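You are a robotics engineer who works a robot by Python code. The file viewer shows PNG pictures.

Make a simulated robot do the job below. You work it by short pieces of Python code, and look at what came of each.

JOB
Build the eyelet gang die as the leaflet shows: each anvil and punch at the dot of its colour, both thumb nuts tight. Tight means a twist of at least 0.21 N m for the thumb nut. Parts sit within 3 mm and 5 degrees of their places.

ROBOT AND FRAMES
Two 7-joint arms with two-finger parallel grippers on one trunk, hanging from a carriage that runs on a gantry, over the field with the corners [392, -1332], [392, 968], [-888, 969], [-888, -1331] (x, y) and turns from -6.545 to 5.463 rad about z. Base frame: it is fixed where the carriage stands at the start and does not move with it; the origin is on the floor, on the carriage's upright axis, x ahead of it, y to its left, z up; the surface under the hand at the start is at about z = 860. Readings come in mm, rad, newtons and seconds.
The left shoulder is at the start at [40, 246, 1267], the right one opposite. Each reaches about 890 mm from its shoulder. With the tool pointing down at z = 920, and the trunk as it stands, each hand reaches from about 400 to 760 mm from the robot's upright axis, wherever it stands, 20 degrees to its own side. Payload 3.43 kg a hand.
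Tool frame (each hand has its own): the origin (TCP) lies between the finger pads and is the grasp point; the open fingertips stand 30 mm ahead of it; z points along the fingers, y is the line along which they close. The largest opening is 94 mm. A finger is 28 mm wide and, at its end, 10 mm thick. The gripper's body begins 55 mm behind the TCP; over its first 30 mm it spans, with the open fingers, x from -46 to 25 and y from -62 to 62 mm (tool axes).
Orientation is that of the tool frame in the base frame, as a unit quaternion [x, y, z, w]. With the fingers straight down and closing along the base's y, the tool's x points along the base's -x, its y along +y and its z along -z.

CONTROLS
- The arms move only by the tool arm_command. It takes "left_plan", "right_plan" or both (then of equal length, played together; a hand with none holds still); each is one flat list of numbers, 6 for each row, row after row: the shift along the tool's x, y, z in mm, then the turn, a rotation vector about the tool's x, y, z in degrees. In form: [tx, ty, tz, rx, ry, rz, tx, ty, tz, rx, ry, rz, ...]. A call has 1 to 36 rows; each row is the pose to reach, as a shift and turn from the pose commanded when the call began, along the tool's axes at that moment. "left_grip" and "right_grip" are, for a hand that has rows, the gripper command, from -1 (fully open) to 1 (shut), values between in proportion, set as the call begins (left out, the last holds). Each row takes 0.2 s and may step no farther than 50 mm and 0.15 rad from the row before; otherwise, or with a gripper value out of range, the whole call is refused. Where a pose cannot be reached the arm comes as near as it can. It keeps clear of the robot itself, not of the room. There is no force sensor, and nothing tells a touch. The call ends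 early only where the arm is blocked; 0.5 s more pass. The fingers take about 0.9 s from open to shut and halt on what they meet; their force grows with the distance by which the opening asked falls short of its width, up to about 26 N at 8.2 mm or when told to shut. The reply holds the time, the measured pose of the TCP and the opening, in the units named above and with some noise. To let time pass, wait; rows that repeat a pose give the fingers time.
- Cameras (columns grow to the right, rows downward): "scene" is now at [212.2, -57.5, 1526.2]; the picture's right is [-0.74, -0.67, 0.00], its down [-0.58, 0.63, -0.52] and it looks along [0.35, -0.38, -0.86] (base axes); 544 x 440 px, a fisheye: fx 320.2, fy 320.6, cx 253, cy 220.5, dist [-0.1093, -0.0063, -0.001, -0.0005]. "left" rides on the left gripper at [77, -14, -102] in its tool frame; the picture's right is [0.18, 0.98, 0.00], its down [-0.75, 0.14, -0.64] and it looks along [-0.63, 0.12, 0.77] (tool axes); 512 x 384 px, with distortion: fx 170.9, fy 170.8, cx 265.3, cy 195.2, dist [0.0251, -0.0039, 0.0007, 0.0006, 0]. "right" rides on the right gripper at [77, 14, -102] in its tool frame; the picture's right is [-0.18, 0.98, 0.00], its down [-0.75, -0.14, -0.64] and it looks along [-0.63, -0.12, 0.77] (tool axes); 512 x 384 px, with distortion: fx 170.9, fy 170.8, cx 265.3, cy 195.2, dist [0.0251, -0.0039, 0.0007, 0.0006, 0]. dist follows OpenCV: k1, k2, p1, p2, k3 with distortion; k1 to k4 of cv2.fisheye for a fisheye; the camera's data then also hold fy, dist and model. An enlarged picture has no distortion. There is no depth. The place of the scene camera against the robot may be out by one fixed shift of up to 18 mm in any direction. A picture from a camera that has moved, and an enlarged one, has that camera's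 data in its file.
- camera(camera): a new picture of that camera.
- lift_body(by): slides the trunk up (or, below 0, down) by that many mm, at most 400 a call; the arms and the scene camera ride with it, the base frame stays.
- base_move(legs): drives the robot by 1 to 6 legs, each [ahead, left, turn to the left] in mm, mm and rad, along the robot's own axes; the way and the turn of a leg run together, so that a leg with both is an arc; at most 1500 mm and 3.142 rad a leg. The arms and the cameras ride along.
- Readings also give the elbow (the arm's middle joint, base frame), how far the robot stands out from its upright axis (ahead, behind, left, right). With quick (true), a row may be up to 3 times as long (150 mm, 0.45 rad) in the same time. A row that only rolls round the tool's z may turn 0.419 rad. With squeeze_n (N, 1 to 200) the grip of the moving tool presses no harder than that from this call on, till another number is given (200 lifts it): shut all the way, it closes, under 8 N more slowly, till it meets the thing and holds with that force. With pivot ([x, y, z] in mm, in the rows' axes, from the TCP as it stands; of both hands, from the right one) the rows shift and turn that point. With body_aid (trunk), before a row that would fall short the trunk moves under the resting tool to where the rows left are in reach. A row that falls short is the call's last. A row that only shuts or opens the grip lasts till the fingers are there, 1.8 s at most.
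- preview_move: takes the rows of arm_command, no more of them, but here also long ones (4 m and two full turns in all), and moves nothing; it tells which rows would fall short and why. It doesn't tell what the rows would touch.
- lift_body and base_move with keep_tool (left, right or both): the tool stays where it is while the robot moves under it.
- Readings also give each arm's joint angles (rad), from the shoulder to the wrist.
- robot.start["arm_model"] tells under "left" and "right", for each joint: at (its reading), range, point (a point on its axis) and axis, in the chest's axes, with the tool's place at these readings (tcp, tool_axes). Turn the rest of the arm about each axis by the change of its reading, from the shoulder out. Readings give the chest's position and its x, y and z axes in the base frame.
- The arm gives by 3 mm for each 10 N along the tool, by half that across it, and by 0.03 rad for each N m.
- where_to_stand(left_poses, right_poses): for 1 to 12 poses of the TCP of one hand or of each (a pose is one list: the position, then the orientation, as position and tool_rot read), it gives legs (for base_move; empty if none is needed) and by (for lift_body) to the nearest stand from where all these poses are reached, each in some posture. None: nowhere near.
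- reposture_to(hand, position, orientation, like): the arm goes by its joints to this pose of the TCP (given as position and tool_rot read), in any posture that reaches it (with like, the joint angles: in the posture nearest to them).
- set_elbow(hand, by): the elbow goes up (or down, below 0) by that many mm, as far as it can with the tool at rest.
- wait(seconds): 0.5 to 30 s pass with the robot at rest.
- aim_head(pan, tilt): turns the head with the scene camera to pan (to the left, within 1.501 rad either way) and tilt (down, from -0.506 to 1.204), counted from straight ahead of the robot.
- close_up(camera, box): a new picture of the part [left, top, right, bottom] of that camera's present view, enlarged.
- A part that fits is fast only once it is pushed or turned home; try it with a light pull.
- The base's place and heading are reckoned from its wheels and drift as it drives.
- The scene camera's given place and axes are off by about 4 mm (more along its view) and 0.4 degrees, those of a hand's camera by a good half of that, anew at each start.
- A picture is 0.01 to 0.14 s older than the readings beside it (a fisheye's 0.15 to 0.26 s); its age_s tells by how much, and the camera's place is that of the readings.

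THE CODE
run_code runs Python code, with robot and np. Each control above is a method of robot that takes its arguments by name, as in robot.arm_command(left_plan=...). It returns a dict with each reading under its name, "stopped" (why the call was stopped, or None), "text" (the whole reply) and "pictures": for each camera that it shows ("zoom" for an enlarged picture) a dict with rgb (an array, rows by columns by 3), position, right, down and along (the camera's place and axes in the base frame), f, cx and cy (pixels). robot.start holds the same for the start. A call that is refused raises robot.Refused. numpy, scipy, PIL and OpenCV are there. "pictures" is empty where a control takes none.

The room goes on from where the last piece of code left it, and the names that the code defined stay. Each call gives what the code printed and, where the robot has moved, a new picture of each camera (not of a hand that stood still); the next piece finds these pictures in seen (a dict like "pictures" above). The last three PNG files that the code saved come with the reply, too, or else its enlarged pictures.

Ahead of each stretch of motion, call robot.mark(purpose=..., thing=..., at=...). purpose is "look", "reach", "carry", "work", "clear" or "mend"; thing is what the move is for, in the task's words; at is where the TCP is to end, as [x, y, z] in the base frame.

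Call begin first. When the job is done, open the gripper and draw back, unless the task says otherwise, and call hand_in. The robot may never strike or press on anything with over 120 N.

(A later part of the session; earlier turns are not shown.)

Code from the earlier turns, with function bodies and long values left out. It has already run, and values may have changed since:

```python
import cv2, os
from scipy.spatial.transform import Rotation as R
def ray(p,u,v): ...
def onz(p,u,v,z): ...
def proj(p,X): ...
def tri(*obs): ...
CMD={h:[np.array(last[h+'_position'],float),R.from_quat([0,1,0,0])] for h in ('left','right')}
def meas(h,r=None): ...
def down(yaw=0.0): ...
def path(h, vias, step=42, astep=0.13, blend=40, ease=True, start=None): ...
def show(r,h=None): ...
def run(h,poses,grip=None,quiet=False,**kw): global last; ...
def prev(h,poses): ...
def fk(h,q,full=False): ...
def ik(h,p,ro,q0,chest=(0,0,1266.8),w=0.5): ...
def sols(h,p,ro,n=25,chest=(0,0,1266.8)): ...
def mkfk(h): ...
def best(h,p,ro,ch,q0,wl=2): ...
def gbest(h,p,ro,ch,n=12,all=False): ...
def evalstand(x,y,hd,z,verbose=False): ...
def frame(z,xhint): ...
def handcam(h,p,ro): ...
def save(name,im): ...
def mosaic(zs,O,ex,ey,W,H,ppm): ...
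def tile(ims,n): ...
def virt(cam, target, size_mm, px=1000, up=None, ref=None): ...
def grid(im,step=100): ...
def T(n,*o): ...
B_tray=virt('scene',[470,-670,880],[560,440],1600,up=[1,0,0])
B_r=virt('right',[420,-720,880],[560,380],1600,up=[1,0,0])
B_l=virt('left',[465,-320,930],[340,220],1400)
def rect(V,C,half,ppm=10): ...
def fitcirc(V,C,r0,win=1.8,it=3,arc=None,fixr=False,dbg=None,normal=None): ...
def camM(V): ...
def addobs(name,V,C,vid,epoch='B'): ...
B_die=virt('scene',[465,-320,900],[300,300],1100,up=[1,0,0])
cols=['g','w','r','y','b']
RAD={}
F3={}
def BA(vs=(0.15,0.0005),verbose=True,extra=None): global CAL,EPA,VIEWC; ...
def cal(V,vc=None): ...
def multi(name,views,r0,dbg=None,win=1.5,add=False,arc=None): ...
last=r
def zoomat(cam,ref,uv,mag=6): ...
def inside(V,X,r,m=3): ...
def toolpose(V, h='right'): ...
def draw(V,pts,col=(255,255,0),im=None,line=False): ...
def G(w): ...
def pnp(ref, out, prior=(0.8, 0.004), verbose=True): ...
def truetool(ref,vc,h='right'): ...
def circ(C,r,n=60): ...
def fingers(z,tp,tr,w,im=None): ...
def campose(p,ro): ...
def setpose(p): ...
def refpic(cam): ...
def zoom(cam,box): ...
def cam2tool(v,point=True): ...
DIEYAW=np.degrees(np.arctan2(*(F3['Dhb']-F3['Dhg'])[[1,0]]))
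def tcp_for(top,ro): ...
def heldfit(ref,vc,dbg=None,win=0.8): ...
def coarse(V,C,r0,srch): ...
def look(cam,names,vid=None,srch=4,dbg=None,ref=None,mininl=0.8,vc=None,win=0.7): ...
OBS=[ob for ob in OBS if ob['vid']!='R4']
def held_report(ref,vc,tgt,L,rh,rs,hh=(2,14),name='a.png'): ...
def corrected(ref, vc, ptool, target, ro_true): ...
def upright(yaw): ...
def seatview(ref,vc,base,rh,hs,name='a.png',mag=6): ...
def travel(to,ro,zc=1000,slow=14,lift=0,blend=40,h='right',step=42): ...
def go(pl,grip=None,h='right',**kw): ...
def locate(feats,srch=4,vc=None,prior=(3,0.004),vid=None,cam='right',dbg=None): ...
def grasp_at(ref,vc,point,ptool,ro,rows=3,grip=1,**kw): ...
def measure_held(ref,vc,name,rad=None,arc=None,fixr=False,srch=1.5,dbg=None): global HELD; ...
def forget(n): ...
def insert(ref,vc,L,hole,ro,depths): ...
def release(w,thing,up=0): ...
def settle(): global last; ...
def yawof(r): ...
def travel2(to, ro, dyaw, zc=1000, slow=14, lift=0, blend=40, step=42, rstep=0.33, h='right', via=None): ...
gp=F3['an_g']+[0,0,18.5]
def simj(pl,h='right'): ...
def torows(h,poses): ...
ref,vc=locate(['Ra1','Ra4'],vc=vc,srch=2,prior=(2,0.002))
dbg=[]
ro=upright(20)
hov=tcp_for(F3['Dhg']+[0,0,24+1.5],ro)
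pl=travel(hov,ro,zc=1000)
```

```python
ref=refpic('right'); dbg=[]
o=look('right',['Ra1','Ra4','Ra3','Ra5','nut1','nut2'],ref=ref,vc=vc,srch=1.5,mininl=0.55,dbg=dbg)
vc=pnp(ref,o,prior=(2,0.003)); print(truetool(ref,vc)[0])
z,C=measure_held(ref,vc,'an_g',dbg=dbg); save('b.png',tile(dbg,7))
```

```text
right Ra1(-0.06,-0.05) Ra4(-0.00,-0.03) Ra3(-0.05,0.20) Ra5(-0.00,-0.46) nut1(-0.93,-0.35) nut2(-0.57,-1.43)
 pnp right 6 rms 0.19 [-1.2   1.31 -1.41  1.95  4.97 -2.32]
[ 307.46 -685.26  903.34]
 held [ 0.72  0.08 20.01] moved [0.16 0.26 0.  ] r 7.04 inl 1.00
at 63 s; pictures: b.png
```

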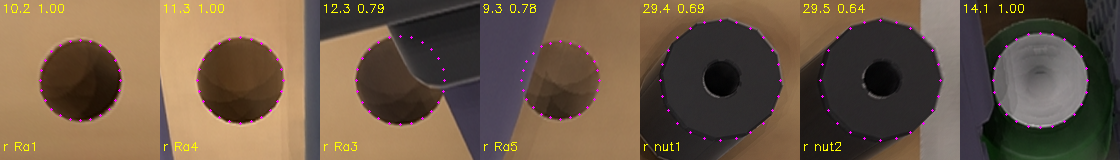

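```python
ro=upright(20); hov=tcp_for(F3['Dhg']+[0,0,24+1.5],ro)
robot.mark(purpose='carry',thing='green anvil',at=(hov-[0,0,11.5]).tolist())
pl=travel2(hov,ro,6,zc=1000,via=[428,-420,1000],rstep=0.135,blend=35)
print(np.array([p for p,_ in pl])[-9:])
r=go(pl); forget('an_g')
dbg=[]
ref,vc=locate(['Ddg','Ddw','Ddr','Ra1','Rp1','Ra2','pu_b','Gh1'],dbg=dbg); save('b.png',tile(dbg,8))
err=held_report(ref,vc,F3['Dhg'],24,11,5)
```

```text
[[ 396.25 -489.76 1000.  ]
 [ 413.4  -452.08 1000.  ]
 [ 423.16 -413.55 1000.  ]
 [ 418.66 -373.37 1000.  ]
 [ 411.88 -339.47  993.17]
 [ 410.32 -331.7   959.69]
 [ 410.32 -331.7   941.06]
 [ 410.32 -331.7   931.26]
 [ 410.32 -331.7   927.06]]
right pos [ 409.6 -333.7  928. ] err [-0.72 -2.    0.94] roterr [-0.21, 0.05, -0.19] w 20.7 j [1.721, 0.124, -1.976, 1.759, -1.168, 0.079, 2.841]
t 66.2 stopped None chest [-1.1, -331.5, 1266.0]
Ra1 not in view
Rp1 not in view
Ra2 not in view
right Ddg(0.29,2.52) Ddw(0.74,1.40)! Ddr(3.55,0.16)! pu_b(0.93,4.27)! Gh1(-0.39,2.56)!
 pnp right 1 rms 0.00 [-2.31 -0.49 -0.51  0.17 -0.65 -0.11]
 tool [ 410.   -334.18  927.12] dev [-0.32 -2.48  0.06] tilt [-0.03  0.   -0.02]
 dev [-0.32 -2.48  0.06] tilt [-0.03  0.   -0.02] top err [-0.32 -2.49 25.56] tip err [-0.32 -2.51  1.56]
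at 66 s; pictures: scene, right, b.png, a.png
```

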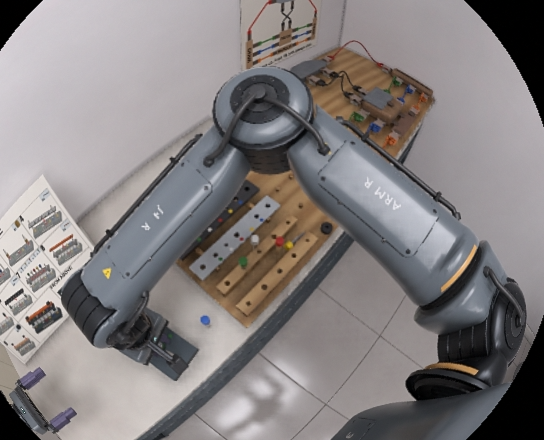

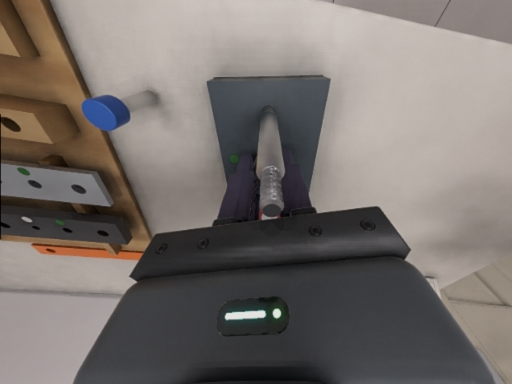

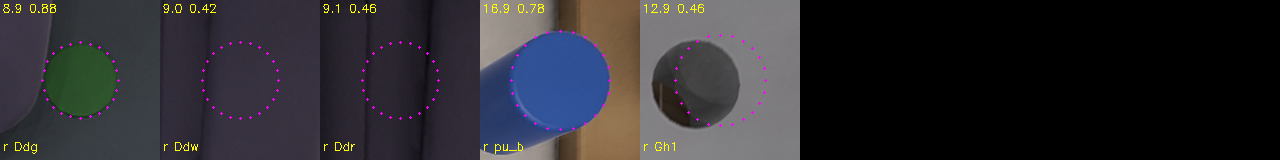

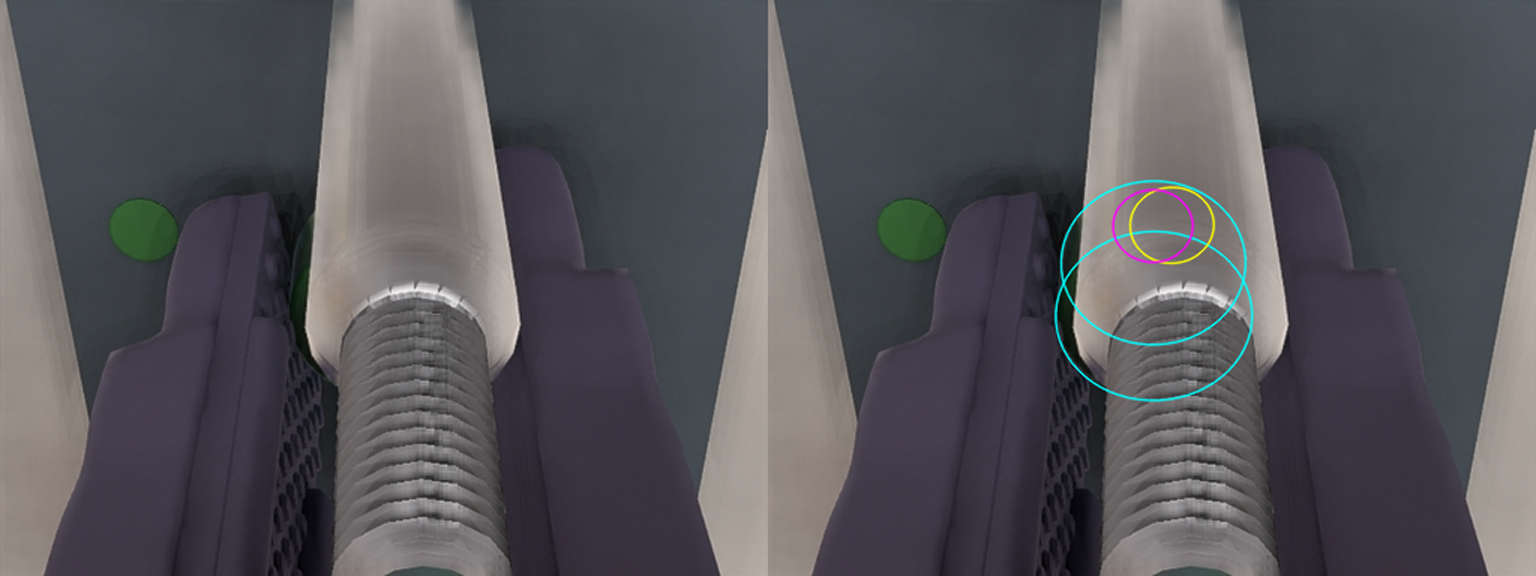

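```python
U=(F3['Dhb']-F3['Dhg']); pitch=np.linalg.norm(U)/4; U/=np.linalg.norm(U); print(pitch,np.linalg.norm(F3['Gh1']-F3['Gh2']),np.linalg.norm(F3['Kh1']-F3['Kh2']),np.linalg.norm(F3['Oh1']-F3['Oh2']))
sc=pitch/34; DC=np.mean([F3['Dh'+c] for c in cols],0)
POST=[DC-108*sc*U,DC+108*sc*U]; print(POST)
dbg=[]
ref,vc=locate(['Ddg','Gh1','Ghg','Gdg','Kh1','Kdg'],vc=vc,srch=6,dbg=dbg); 
F3['P1']=POST[0]+[0,0,110*sc]; RAD['P1']=3.0
o=look('right',['P1'],ref=ref,vc=vc,srch=1.0,dbg=dbg,win=0.6); print(o['P1'][:3])
save('b.png',tile(dbg,8))
err=held_report(ref,vc,F3['Dhg'],24,11,5)
```

```text
33.967369682784934 215.62786999624322 215.60517062057917 215.59241146043607
[array([ 370.22, -338.81,  881.55]), array([ 582.7 , -301.19,  881.55])]
right Ddg(0.05,-0.02) Gh1(-1.22,3.38) Ghg(-1.31,4.46) Gdg(-0.95,4.42) Kh1(-2.73,3.66) Kdg(-2.77,4.97)
 pnp right 6 rms 0.05 [-1.04 -0.   -2.91  0.29 -5.2  -0.99]
 tool [ 408.73 -333.7   929.27] dev [-1.59 -2.    2.2 ] tilt [-0.26 -0.03 -0.15]
right P1(0.82,0.25)
(array([ 371.04, -338.56,  991.45]), np.float64(3.0187688437592124), 0.875)
 dev [-1.59 -2.    2.2 ] tilt [-0.26 -0.03 -0.15] top err [-1.58 -2.09 27.7 ] tip err [-1.57 -2.2   3.7 ]
at 66 s; pictures: b.png, a.png
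```

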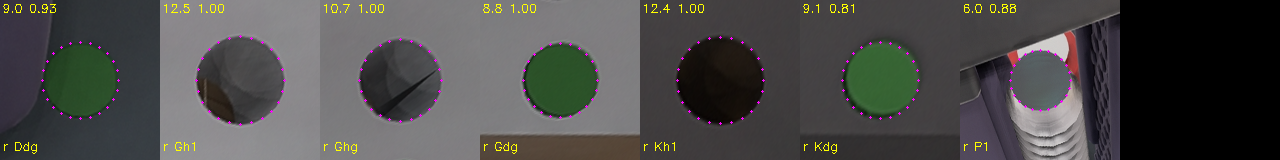

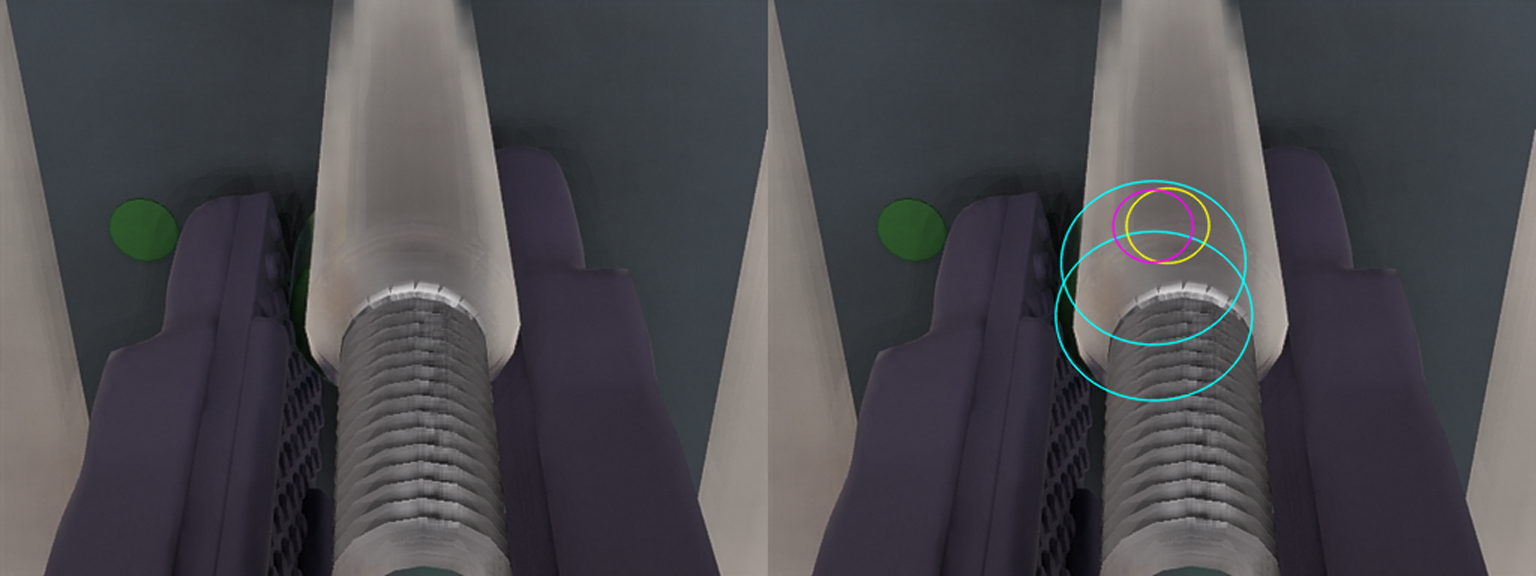

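```python
F3['P1']=POST[0]+[0,0,110.3]; F3['P2']=POST[1]+[0,0,110.3]; RAD['P2']=3.0
ref,vc=locate(['Ddg','Gh1','Ghg','Gdg','Kh1','P1'],vc=vc,srch=1.5)
r=insert(ref,vc,24,F3['Dhg']+[0,0,0.8],ro,(0,))
ref,vc=locate(['Ddg','Gh1','Ghg','Gdg','Kh1','P1'],vc=vc,srch=3)
err=held_report(ref,vc,F3['Dhg'],24,11,5)
```

```text
right Ddg(-0.00,-0.00) Gh1(0.05,-0.07) Ghg(0.00,-0.01) Gdg(0.01,0.00) Kh1(0.08,-0.09) P1(0.43,0.16)
 pnp right 6 rms 0.07 [-1.11 -0.39 -2.78 -1.47 -5.28 -1.17]
 tool [ 408.71 -333.78  929.06] dev [-1.61 -2.08  1.99] tilt [-0.26 -0.13 -0.14]
right pos [ 411.5 -330.6  924.3] err [-0.43 -0.98 -0.07] roterr [-0.19, 0.32, 0.25] w 20.7 j [1.712, 0.12, -1.979, 1.74, -1.159, 0.084, 2.819]
t 66.9 stopped None chest [-1.1, -331.7, 1266.0]
right Ddg(-0.06,-0.19) Gh1(-0.02,-2.74) Ghg(-0.28,-3.31) Gdg(-0.51,-3.09) Kh1(1.57,-3.84) P1(0.28,0.81)
 pnp right 6 rms 0.07 [-2.11 -0.33 -1.18  1.59  0.43 -4.94]
 tool [ 411.12 -331.87  924.93] dev [-0.81 -2.25  0.56] tilt [-0.17  0.06  0.23]
 dev [-0.81 -2.25  0.56] tilt [-0.17  0.06  0.23] top err [ 0.73 -0.15 23.37] tip err [ 0.65 -0.12 -0.63]
at 67 s; pictures: scene, right, a.png
```

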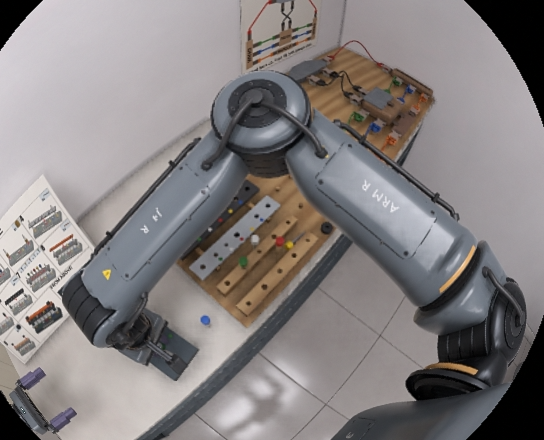

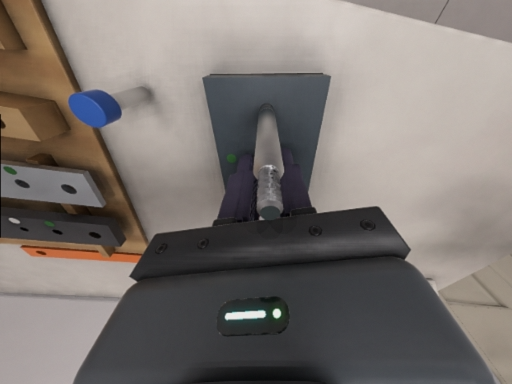

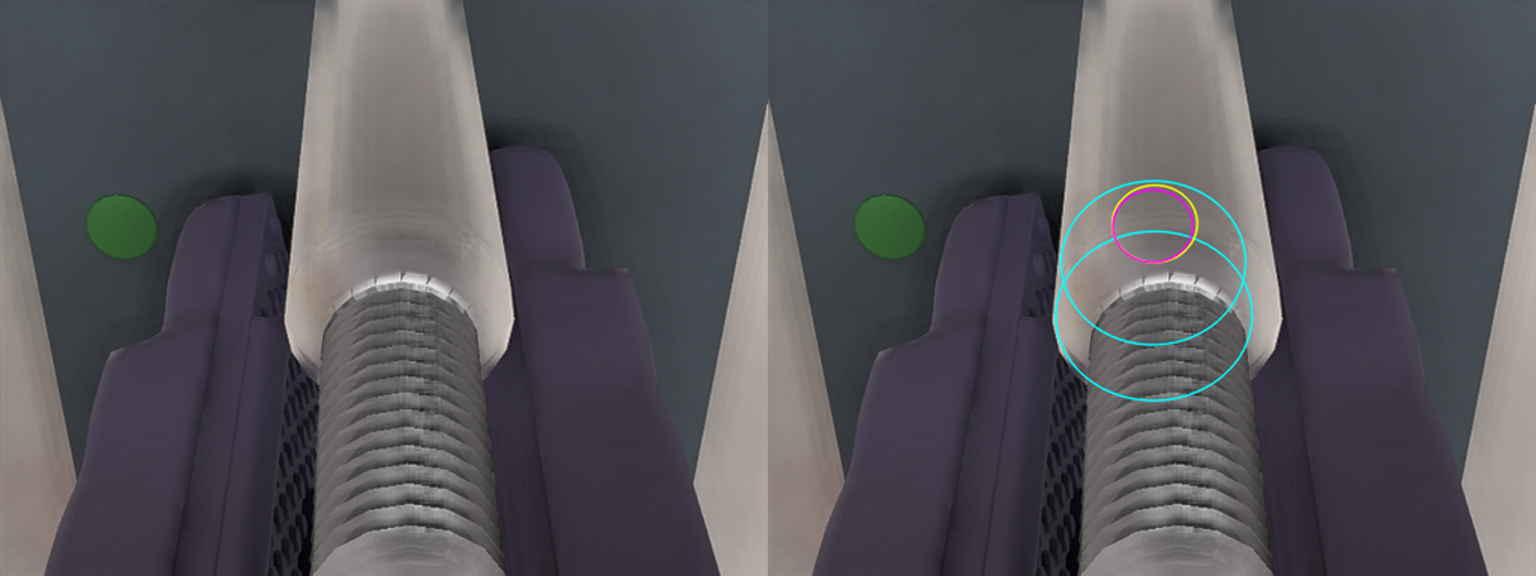

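```python
r=insert(ref,vc,24,F3['Dhg']+[0.15,0,0],ro,(0.7,3.5,8,12))
ref,vc=locate(['Gh1','Ghg','Gdg','Kh1','P1','Ddg'],vc=vc+[0,1,-1.5,0,0,0],srch=4)
err=held_report(ref,vc,F3['Dhg'],24,11,5)
```

```text
right pos [ 412.  -329.9  915.1] err [ 0.72 -0.45  2.09] roterr [-0.01, -0.06, 0.04] w 20.7 j [1.693, 0.113, -1.988, 1.731, -1.15, 0.058, 2.826]
t 67.9 stopped None chest [-1.0, -332.0, 1266.1]
Gdg not in view
right Gh1(0.49,-1.26) Ghg(0.74,-1.72) Kh1(0.79,-0.99) P1(0.17,0.08) Ddg(-0.64,-0.43)
 pnp right 5 rms 0.05 [-2.08  0.71 -1.71 -1.69  0.51 -0.89]
 tool [ 411.23 -331.52  914.89] dev [-0.06 -2.07  1.89] tilt [ 0.01 -0.1   0.06]
 dev [-0.06 -2.07  1.89] tilt [ 0.01 -0.1   0.06] top err [ 0.96  0.25 13.33] tip err [  1.03   0.32 -10.67]
at 68 s; pictures: scene, right, a.png
```

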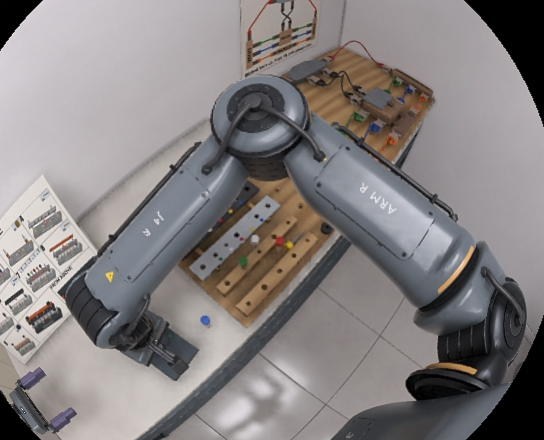

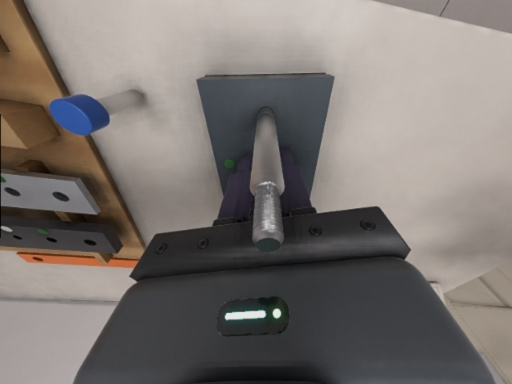

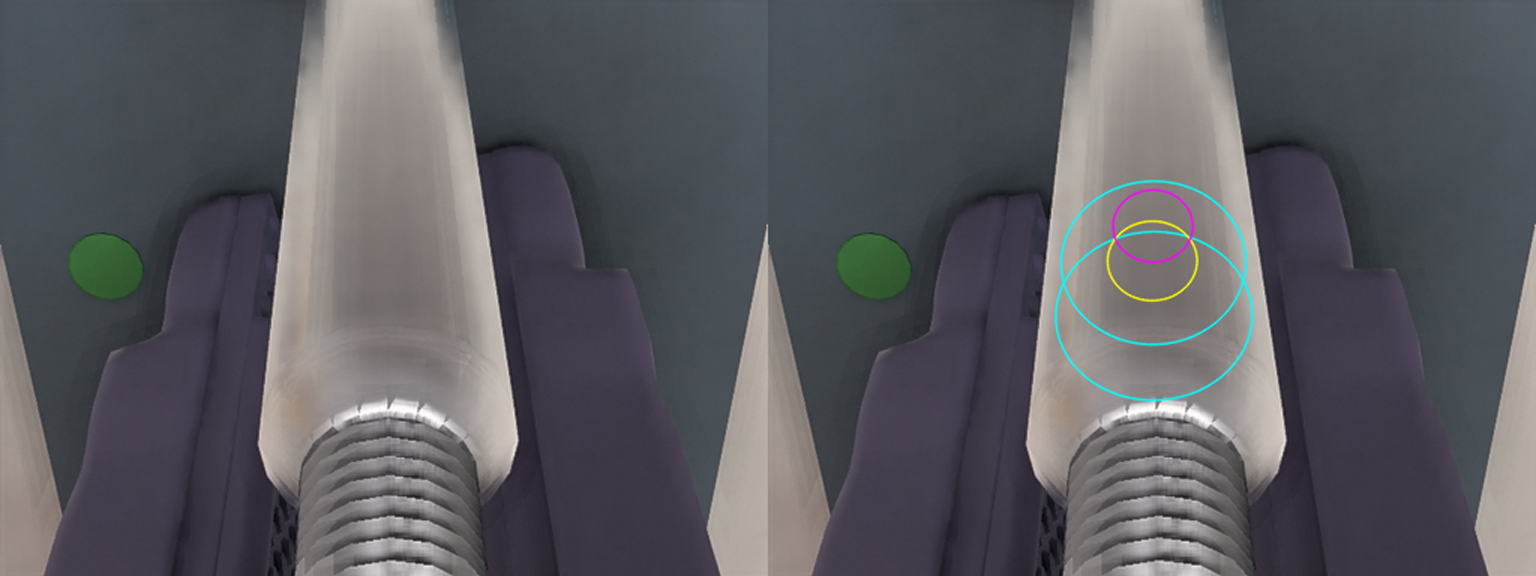

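```python
r=release(36,'green anvil'); print(r['right_width'])
so=BA(vs=(0.8,0.0025),verbose=False) if False else None
cB_tray=cal(B_tray,VIEWC['Bscene']); cB_r=cal(B_r,VIEWC['Bright']); cB_l=cal(B_l,VIEWC['Bleft']); cB_die=cal(B_die,VIEWC['Bscene'])
sref,svc=locate(['Gh1','Gh2','Kh1','Kh2','Oh1','Oh2','Ra1','Ra4','Ra2'],cam='scene',prior=(2,0.002))
Vs=virt('scene',[345,-930,875],[200,160],1000,up=[1,0,0],ref=sref); cVs=cal(Vs,svc)
im=Vs['rgb']
for n in ('sp1','sp2'): im=draw(cVs,circ(F3[n],11),im=np.ascontiguousarray(im),line=True); print(F3[n])
save('a.png',grid(im))
for z_ in (859.5,871.5): print(z_,onz(cB_tray,1452,1160,z_),onz(cB_tray,1437,985,z_),onz(cB_r,1600,900,z_),onz(cB_r,1540,640,z_))
```

```text
35.3
scene Gh1(0.05,1.06) Gh2(-0.13,1.17) Kh1(-0.61,2.30)! Kh2(-0.21,1.12) Oh1(0.44,3.31)! Oh2(-4.48,-2.74)! Ra1(-0.04,1.16) Ra4(-0.03,1.14) Ra2(-0.05,1.14)
 pnp scene 6 rms 0.04 [ 0.53 -0.43  0.33  0.47  0.19 -0.5 ]
[ 316.05 -915.25  878.69]
[ 372.49 -926.9   880.4 ]
859.5 [ 310.4  -954.81  859.5 ] [ 377.05 -956.07  859.5 ] [ 299.59 -949.96  859.5 ] [ 376.58 -952.63  859.5 ]
871.5 [ 308.72 -944.68  871.5 ] [ 374.16 -945.91  871.5 ] [ 298.68 -944.97  871.5 ] [ 373.17 -947.55  871.5 ]
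at 69 s; pictures: scene, right, a.png
```

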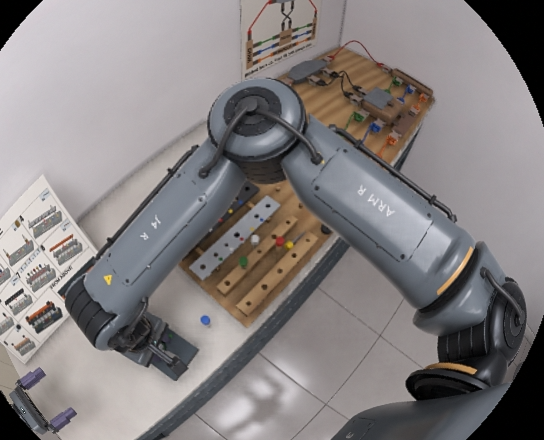

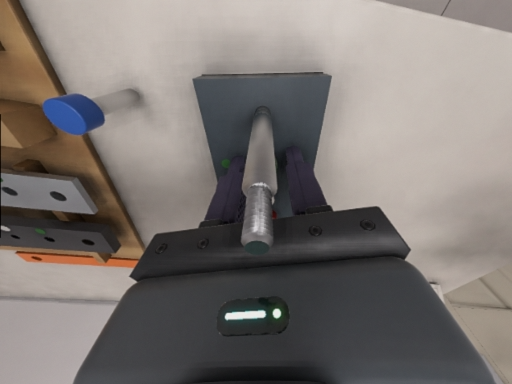

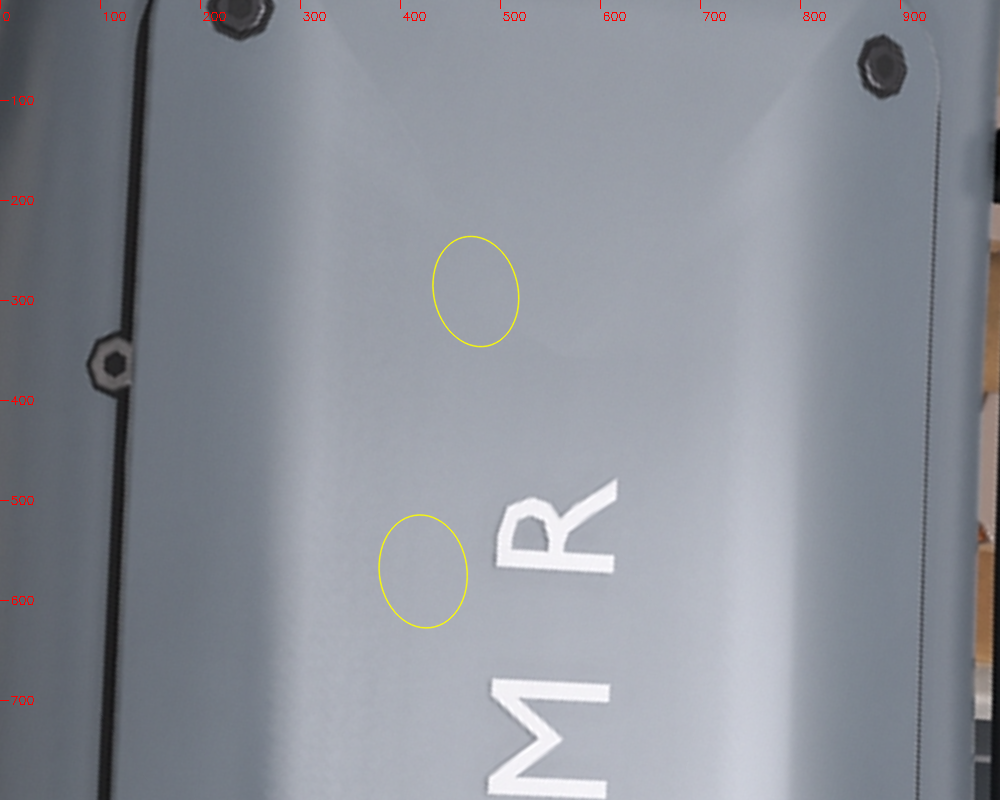

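```python
for n in ('sp1','sp2','nut1','nut2'): OBS[:]=[o for o in OBS if o['f']!=n]
dbg=[]
multi('sp1',[(cB_tray,1399,1133,0),(cB_r,1478,830,0)],6.6,dbg,win=1.0)
multi('sp2',[(cB_tray,1412,982,0),(cB_r,1477,636,0)],6.6,dbg,win=1.0)
multi('nut1',[(cB_tray,1105,1061,0),(cB_r,1020,788,0)],4.2,dbg,win=1.0)
multi('nut2',[(cB_tray,1266,1022,0),(cB_r,1245,717,0)],4.2,dbg,win=1.0)
F3['spr1']=T('spr1',(cB_tray,1247,357),(cB_r,1151,31)); F3['spr2']=T('spr2',(cB_tray,1276,481),(cB_r,1196,134))
save('b.png',tile(dbg,8))
def crop(V,X,half,circs,out=400):
    c=proj(V,X); s=out/(2*half); W=dict(V); 
    A=np.array([[s,0,out/2-s*c[0]],[0,s,out/2-s*c[1]]]); W['rgb']=cv2.warpAffine(V['rgb'],A,(out,out),flags=cv2.INTER_CUBIC)
    W['f']=V['f']*s; W['cx']=s*V['cx']+A[0,2]; W['cy']=s*V['cy']+A[1,2]; im=W['rgb'].copy()
    for C,r_ in circs: im=draw(W,circ(C,r_),im=im,line=True,col=(255,0,255))
    return im
ims=[]
for Vv in (cB_tray,cB_r):
    for n in ('sp1','sp2'): ims.append(crop(Vv,F3[n]-[0,0,10],75,[(F3[n],11),(np.r_[F3[n][:2],859.5],11)]))
    for n in ('spr1','spr2'): ims.append(crop(Vv,F3[n]-[0,0,14],75,[(F3[n],11),(np.r_[F3[n][:2],867.5],11)]))
save('a.png',tile(ims,4))
```

```text
sp1 [ 316.04 -915.2   879.08] d 12.9 [0.0, 0.0]
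sp2 [ 372.7  -927.34  879.3 ] d 12.8 [0.0, 0.0]
nut1 [ 333.91 -791.03  880.78] d 9.1 [0.1, 0.1]
nut2 [ 351.8  -858.97  880.74] d 8.9 [0.1, 0.1]
spr1 [ 613.52 -862.12  895.45] [0.4, 0.4]
spr2 [ 561.45 -871.46  895.39] [0.3, 0.3]
at 69 s; pictures: b.png, a.png
```

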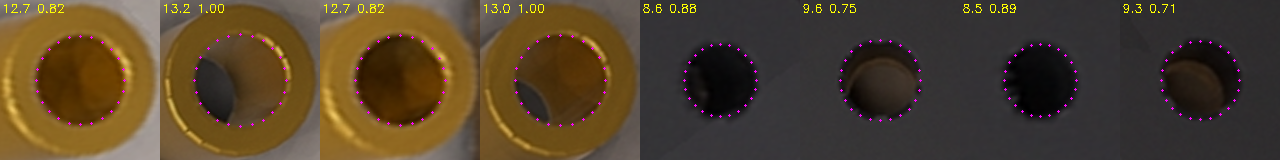

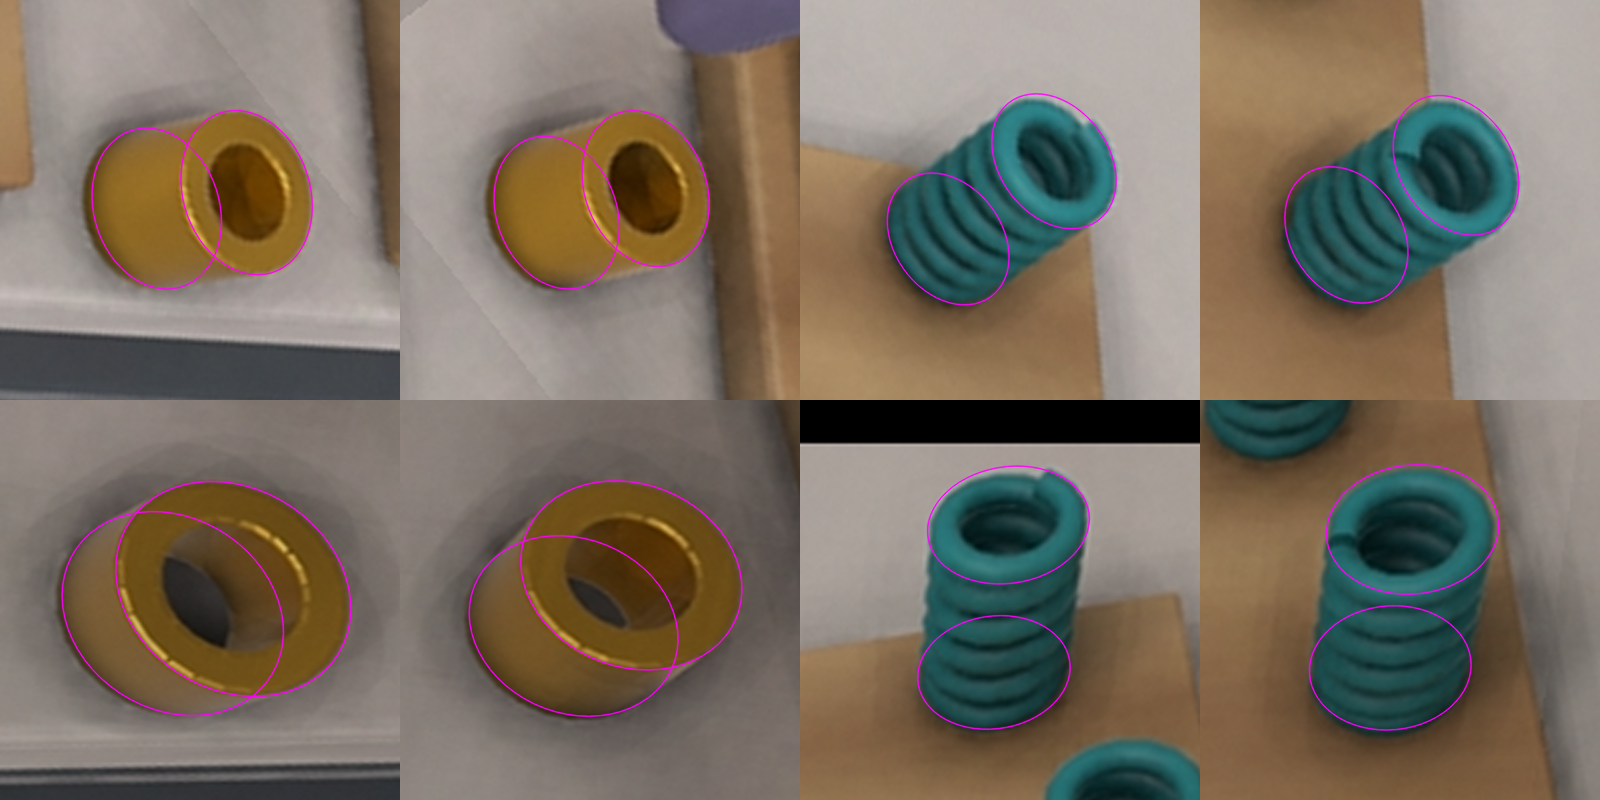

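```python
def lean(yaw,th): return down(yaw)*R.from_euler('y',th,degrees=True)
def keys(ks,lift=0,slow=0,blend=35,step=42,h='right'):
    p0,r0=CMD[h]; pl=[]; st=(p0,r0); ks=[(np.array(p,float),r) for p,r in ks]
    if lift:
        pl=path(h,[(p0+[0,0,lift],r0)],step=max(8,lift/2+.1),ease=False); st=pl[-1]
    to,ro=ks[-1]
    pl+=path(h,ks[:-1]+[(to+[0,0,slow],ro)],start=st,blend=blend,step=step,astep=0.135)
    if slow: pl+=[(to+[0,0,slow*0.3],ro),(to,ro)]
    return pl
SPT=np.array([2.5,0,19.7])
ro=lean(100,30); print(ro.inv().apply([0,0,1]))
gp=F3['sp2']+[0,0,0.5]-ro.apply(SPT); print(gp)
p0,r0=CMD['right']
pl=keys([(np.r_[p0[:2],1000],r0),([428,-420,1000],lean(30,4)),(np.r_[gp[:2],990],ro),(gp,ro)],slow=14)
for a in simj(pl): print(*a)
print(len(pl),robot.preview_move(right_plan=torows('right',pl))['text'])
```

```text
[ 0.5   0.   -0.87]
[ 370.61 -915.51  895.61]
[ 411.28 -329.45  934.96] 20 0.0 [1.71, 0.14, -1.94, 1.76, -1.2, 0.08, 2.83]
[ 411.41 -330.13  974.18] 20 0.0 [1.82, 0.15, -1.93, 1.81, -1.19, 0.16, 2.87]
[ 414.5  -346.86  997.08] 21 0.0 [1.89, 0.19, -1.95, 1.84, -1.18, 0.23, 2.84]
[ 421.21 -383.24 1000.  ] 26 0.0 [1.93, 0.26, -2.01, 1.87, -1.16, 0.27, 2.7]
[ 425.48 -422.59  999.8 ] 30 0.0 [1.97, 0.33, -2.07, 1.9, -1.15, 0.3, 2.56]
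[ 423.12 -462.16  999.15] 36 0.0 [2.01, 0.39, -2.13, 1.95, -1.16, 0.3, 2.42]
[ 418.53 -501.8   998.35] 41 0.0 [2.04, 0.46, -2.18, 1.99, -1.18, 0.29, 2.28]
[ 413.94 -541.44  997.55] 46 0.0 [2.07, 0.52, -2.24, 2.03, -1.21, 0.27, 2.13]
[ 409.34 -581.09  996.75] 52 0.0 [2.1, 0.59, -2.29, 2.05, -1.24, 0.23, 1.98]
[ 404.75 -620.73  995.95] 57 0.0 [2.12, 0.66, -2.34, 2.08, -1.28, 0.19, 1.82]
[ 400.16 -660.37  995.15] 63 0.0 [2.15, 0.73, -2.4, 2.09, -1.31, 0.13, 1.65]
[ 395.57 -700.01  994.35] 68 0.0 [2.18, 0.81, -2.45, 2.1, -1.35, 0.06, 1.48]
[ 390.98 -739.66  993.55] 74 0.0 [2.2, 0.9, -2.49, 2.09, -1.38, -0.02, 1.3]
[ 386.39 -779.3   992.75] 79 0.0 [2.23, 1.0, -2.53, 2.08, -1.42, -0.11, 1.11]
[ 381.8  -818.94  991.95] 85 0.0 [2.26, 1.11, -2.55, 2.06, -1.46, -0.21, 0.91]
[ 377.21 -858.58  991.15] 91 4.7 [2.29, 1.23, -2.57, 2.01, -1.47, -0.32, 0.68]
[ 372.87 -896.03  988.18] 97 7.0 [2.32, 1.35, -2.57, 1.96, -1.47, -0.43, 0.44]
[ 370.74 -914.4   966.4 ] 100 0.1 [2.14, 1.43, -2.39, 1.93, -1.47, -0.52, 0.33]
[ 370.61 -915.51  927.58] 100 0.1 [1.72, 1.44, -2.06, 1.88, -1.39, -0.59, 0.29]
[ 370.61 -915.51  909.61] 100 0.0 [1.6, 1.43, -1.99, 1.85, -1.34, -0.61, 0.28]
[ 370.61 -915.51  899.81] 100 0.0 [1.54, 1.42, -1.95, 1.84, -1.31, -0.62, 0.27]
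[ 370.61 -915.51  895.61] 100 0.0 [1.51, 1.42, -1.93, 1.83, -1.3, -0.62, 0.27]
22 right hand would fall short: row 16, 17 (row 16: joint 3, 5 at its end (1 is at the shoulder); short by 29.0 mm and 0.07 rad; another posture of the arm reaches the last pose; with body_aid the robot looks for a place from which the rows are in reach)
at 69 s; pictures: scene
```

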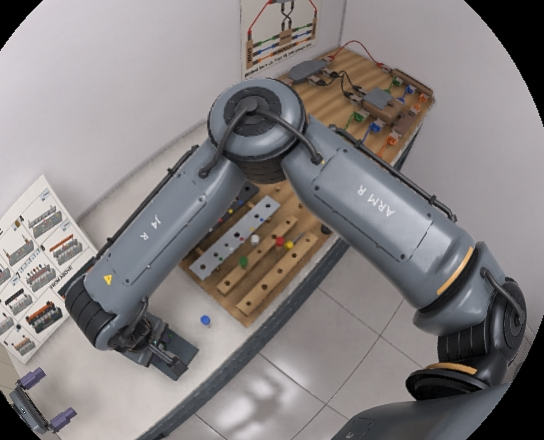

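```python
pl=keys([(np.r_[p0[:2],1000],r0),([428,-420,1000],lean(30,4)),([390,-740,982],lean(80,21)),(np.r_[gp[:2],940],ro),(gp,ro)],slow=12,blend=30)
robot.mark(purpose='reach',thing='brass spacer',at=gp.tolist())
r=go(pl,grip=G(35))
ref=refpic('right'); dbg=[]
RAD['sp1']=RAD['sp2']=6.5
o=look('right',['sp2','sp1'],ref=ref,dbg=dbg,srch=3.5); save('b.png',tile(dbg,2))
for n in o: print(n,o[n][:3])
z=o['sp2'][3]; tp,tr=truetool(ref,np.zeros(6)); im=fingers(z,tp,tr,r['right_width'])
save('a.png',cv2.resize(im,None,fx=1.8,fy=1.8,interpolation=cv2.INTER_CUBIC))
```

```text
right pos [ 370.1 -914.8  893.6] err [-0.51  0.71 -2.01] roterr [-0.03, 0.11, 0.13] w 35.7 j [1.831, 1.365, -2.313, 1.838, -1.239, -0.578, 0.305]
t 73.1 stopped None chest [-1.8, -332.4, 1266.0]
right sp2(-0.14,-1.96)! sp1(-1.09,-1.34)!
sp2 (array([ 372.56, -929.31,  879.3 ]), np.float64(6.574326987486113), 0.7638888888888888)
sp1 (array([ 314.94, -916.53,  879.08]), np.float64(6.935919718180005), 0.7083333333333334)
at 73 s; pictures: scene, right, b.png, a.png
```

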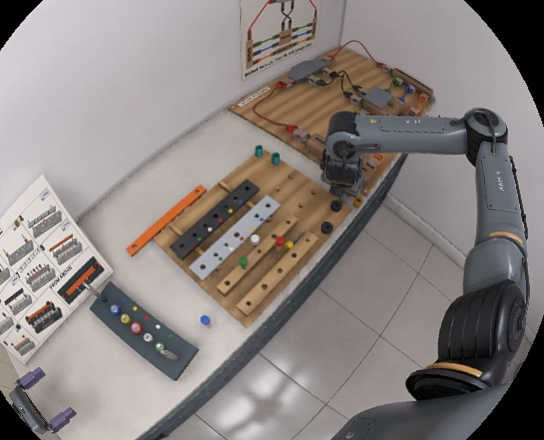

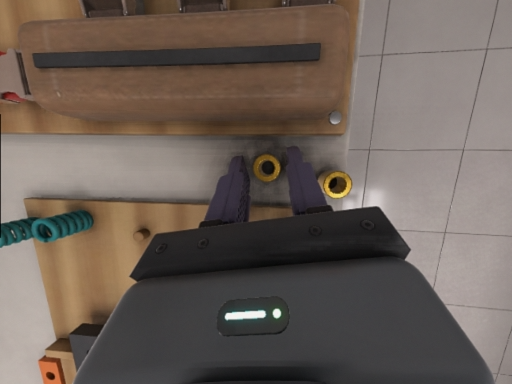

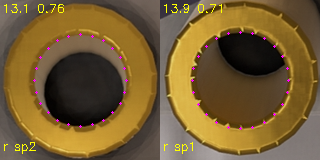

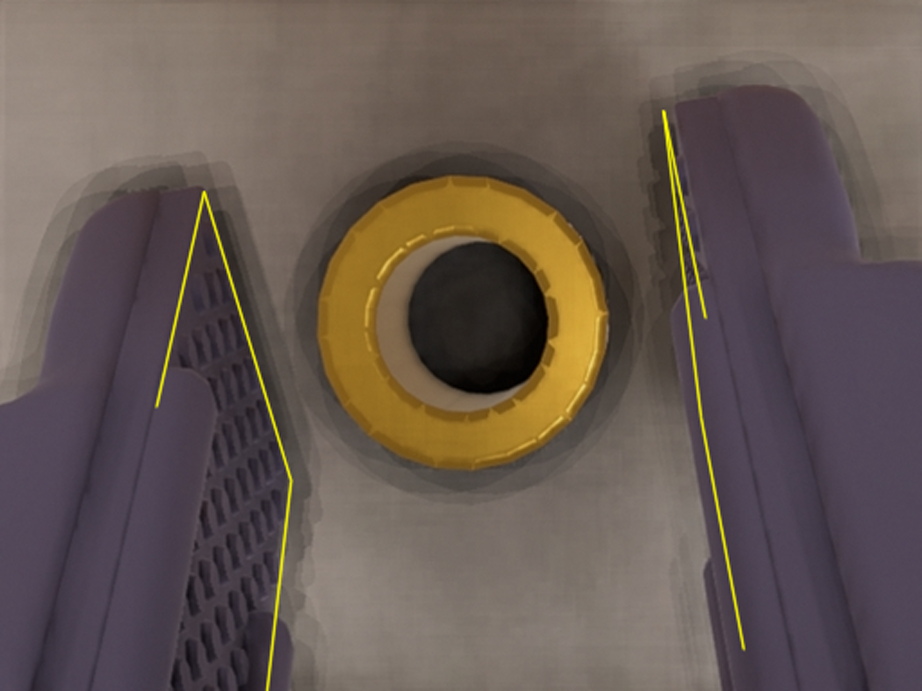

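```python
def ring_in_cam(ref,vc,X,r0,rtrue,dbg=None,srch=2,win=0.5,arc=None):
    # place of a level circle from its outline and true radius
    z=cal(zoomat('right',ref,proj(cal(ref,vc),X),5),vc)
    C,r_,inl=fitcirc(z,coarse(z,X,r0,srch) if srch else X,r0,win=win,dbg=dbg,arc=arc)
    C2=z['position']+(C-z['position'])*rtrue/r_; print(' ring',C,'r %.2f inl %.2f'%(r_,inl),'->',C2)
    return C2,z
dbg=[]; z0=np.zeros(6)
C,z=ring_in_cam(ref,z0,o['sp2'][0]-[0,0,0.7],11,11,dbg)
pc,rc=CMD['right']; d=C+[0,0,0.7]-(pc+rc.apply(SPT)); print(d); d[2]=np.clip(d[2],-1,1)
r=run('right',[(pc+d,rc)]*4,grip=1)
ref=refpic('right')
C,z=ring_in_cam(ref,z0,C,11,11,dbg)
pc,rc=CMD['right']; HELD=dict(top=rc.inv().apply(C+[0,0,0.7]-pc),ax=rc.inv().apply([0,0,1.]),r=11); print(HELD)
im=draw(z,circ(C+[0,0,0.7],6.5),line=True,col=(255,0,255)); im=draw(z,circ(C-[0,0,20.6],6.5),im=im,line=True,col=(0,255,255))
save('a.png',cv2.resize(im,None,fx=1.8,fy=1.8,interpolation=cv2.INTER_CUBIC)); save('b.png',tile(dbg,2))
```

```text
ring [ 372.63 -929.32  878.6 ] r 11.09 inl 0.93 -> [ 372.53 -929.35  879.74]
[-0.17 -2.01  0.64]
right pos [ 369.6 -917.   895. ] err [-0.84  0.52 -1.25] roterr [-0.03, 0.11, 0.13] w 19.6 j [1.82, 1.381, -2.279, 1.84, -1.255, -0.579, 0.291]
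t 74.0 stopped None chest [-0.7, -332.2, 1263.5]
 ring [ 372.39 -928.7   879.74] r 11.00 inl 0.69 -> [ 372.38 -928.71  879.78]
{'top': array([ 1.95,  0.03, 19.33]), 'ax': array([ 0.5 ,  0.  , -0.87]), 'r': 11}
at 74 s; pictures: scene, right, a.png, b.png
```

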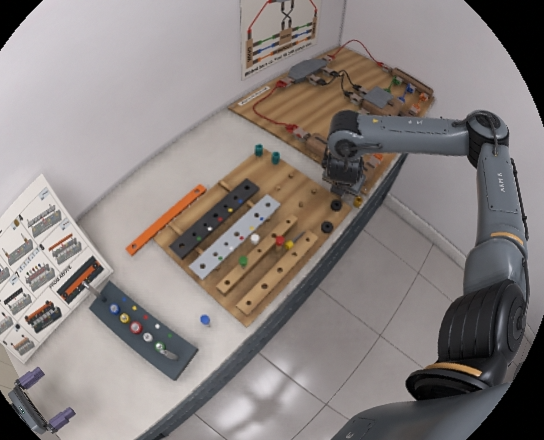

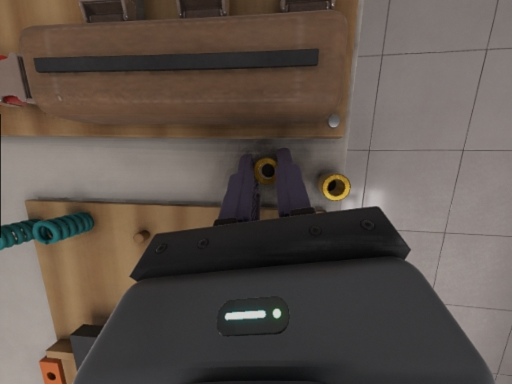

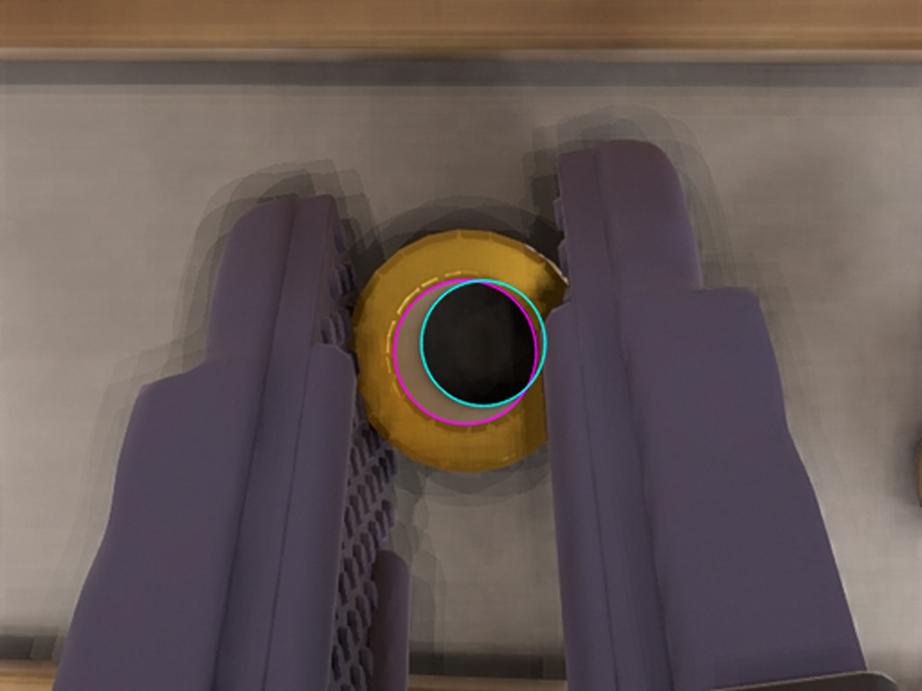

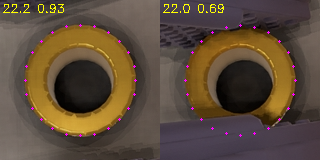

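```python
ro=lean(180+DIEYAW,30); hov=tcp_for(F3['P2']+[0,0,22+4],ro); print(hov)
p0,r0=CMD['right']
pl=keys([(np.r_[p0[:2],940],r0),([425,-760,995],lean(125,30)),(hov+[-10,-60,18],lean(185,30)),(hov+[0,0,16],ro),(hov,ro)],slow=6,blend=30)
for a in simj(pl)[::2]: print(*a)
robot.mark(purpose='carry',thing='brass spacer',at=tcp_for(POST[1]+[0,0,22],ro).tolist())
r=go(pl); forget('sp2')
ref=refpic('right')
z=cal(zoomat('right',ref,proj(cal(ref),F3['P2']+[0,0,10]),6)); 
save('a.png',cv2.resize(z['rgb'],None,fx=1.8,fy=1.8,interpolation=cv2.INTER_CUBIC))
```

```text
[ 571.52 -303.14 1033.61]
[ 370.45 -917.5   919.33] 100 0.1 [1.68, 1.44, -2.03, 1.87, -1.37, -0.59, 0.28]
[ 390.11 -860.72  959.83] 109 0.1 [2.02, 1.34, -2.31, 2.02, -1.44, -0.53, 0.36]
[ 416.21 -785.38  986.13] 121 0.0 [2.14, 1.14, -2.4, 2.14, -1.4, -0.46, 0.42]
[ 442.95 -707.83 1002.44] 133 0.0 [2.14, 0.93, -2.37, 2.19, -1.34, -0.39, 0.44]
[ 470.01 -629.15 1013.67] 145 0.0 [2.11, 0.73, -2.29, 2.18, -1.27, -0.35, 0.4]
[ 497.08 -550.47 1024.89] 157 0.0 [2.08, 0.56, -2.21, 2.11, -1.21, -0.3, 0.3]
[ 524.14 -471.79 1036.11] 169 0.0 [2.04, 0.42, -2.12, 1.99, -1.16, -0.26, 0.14]
[ 551.21 -393.12 1047.34] -180 0.0 [1.99, 0.29, -2.03, 1.82, -1.11, -0.21, -0.08]
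[ 570.06 -311.91 1049.91] -171 0.0 [1.92, 0.13, -1.96, 1.61, -1.09, -0.17, -0.25]
[ 571.52 -303.14 1035.41] -170 0.0 [1.88, 0.11, -1.95, 1.58, -1.08, -0.2, -0.28]
right pos [ 570.6 -303.2 1035.5] err [-0.92 -0.06  1.89] roterr [-0.0, -0.25, -0.19] w 19.6 j [1.906, 0.087, -1.993, 1.58, -1.047, -0.182, -0.25]
t 78.3 stopped None chest [-0.6, -332.9, 1265.6]
at 78 s; pictures: scene, right, a.png
```

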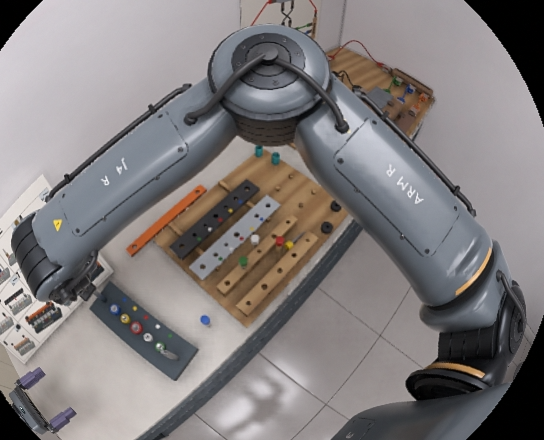

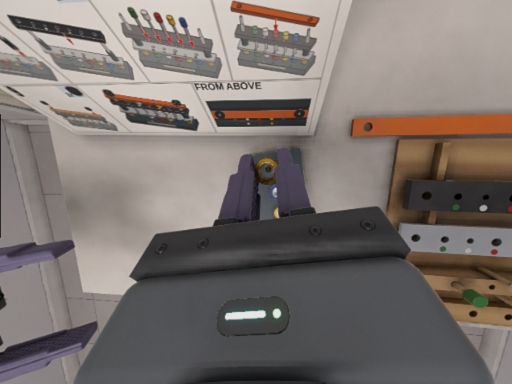

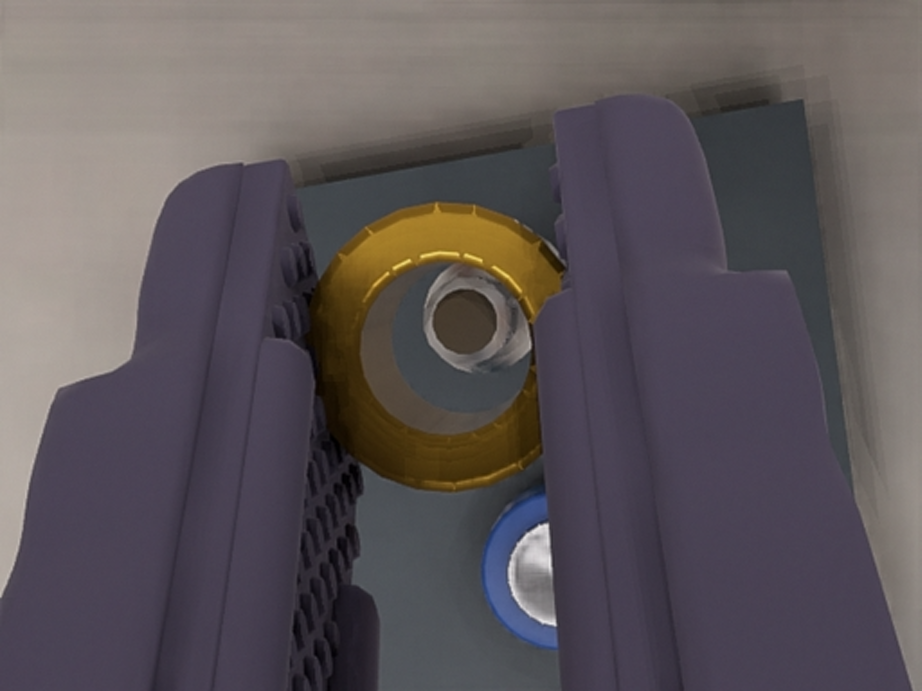

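```python
dbg=[]
ref,vc=locate(['P2','Oh1','Kh1','Kdg','Kdw','Gh1','Gdg'],srch=3,dbg=dbg); save('b.png',tile(dbg,8))
err=held_report(ref,vc,F3['P2'],22,11,6.5,hh=(0.7,21.3))
```

```text
right P2(1.30,0.40) Oh1(1.11,1.49) Kh1(2.00,1.67) Kdg(2.22,1.87) Kdw(2.45,2.12) Gh1(2.36,1.36) Gdg(2.60,1.58)
 pnp right 7 rms 0.04 [ 0.32  1.82 -1.38  1.76 -0.29  2.88]
 tool [ 570.21 -303.61 1035.24] dev [-1.31 -0.47  1.62] tilt [-0.01 -0.09 -0.17]
 dev [-1.31 -0.47  1.62] tilt [-0.01 -0.09 -0.17] top err [-1.28 -0.5  27.64] tip err [-1.25 -0.51  5.64]
at 78 s; pictures: b.png, a.png
```

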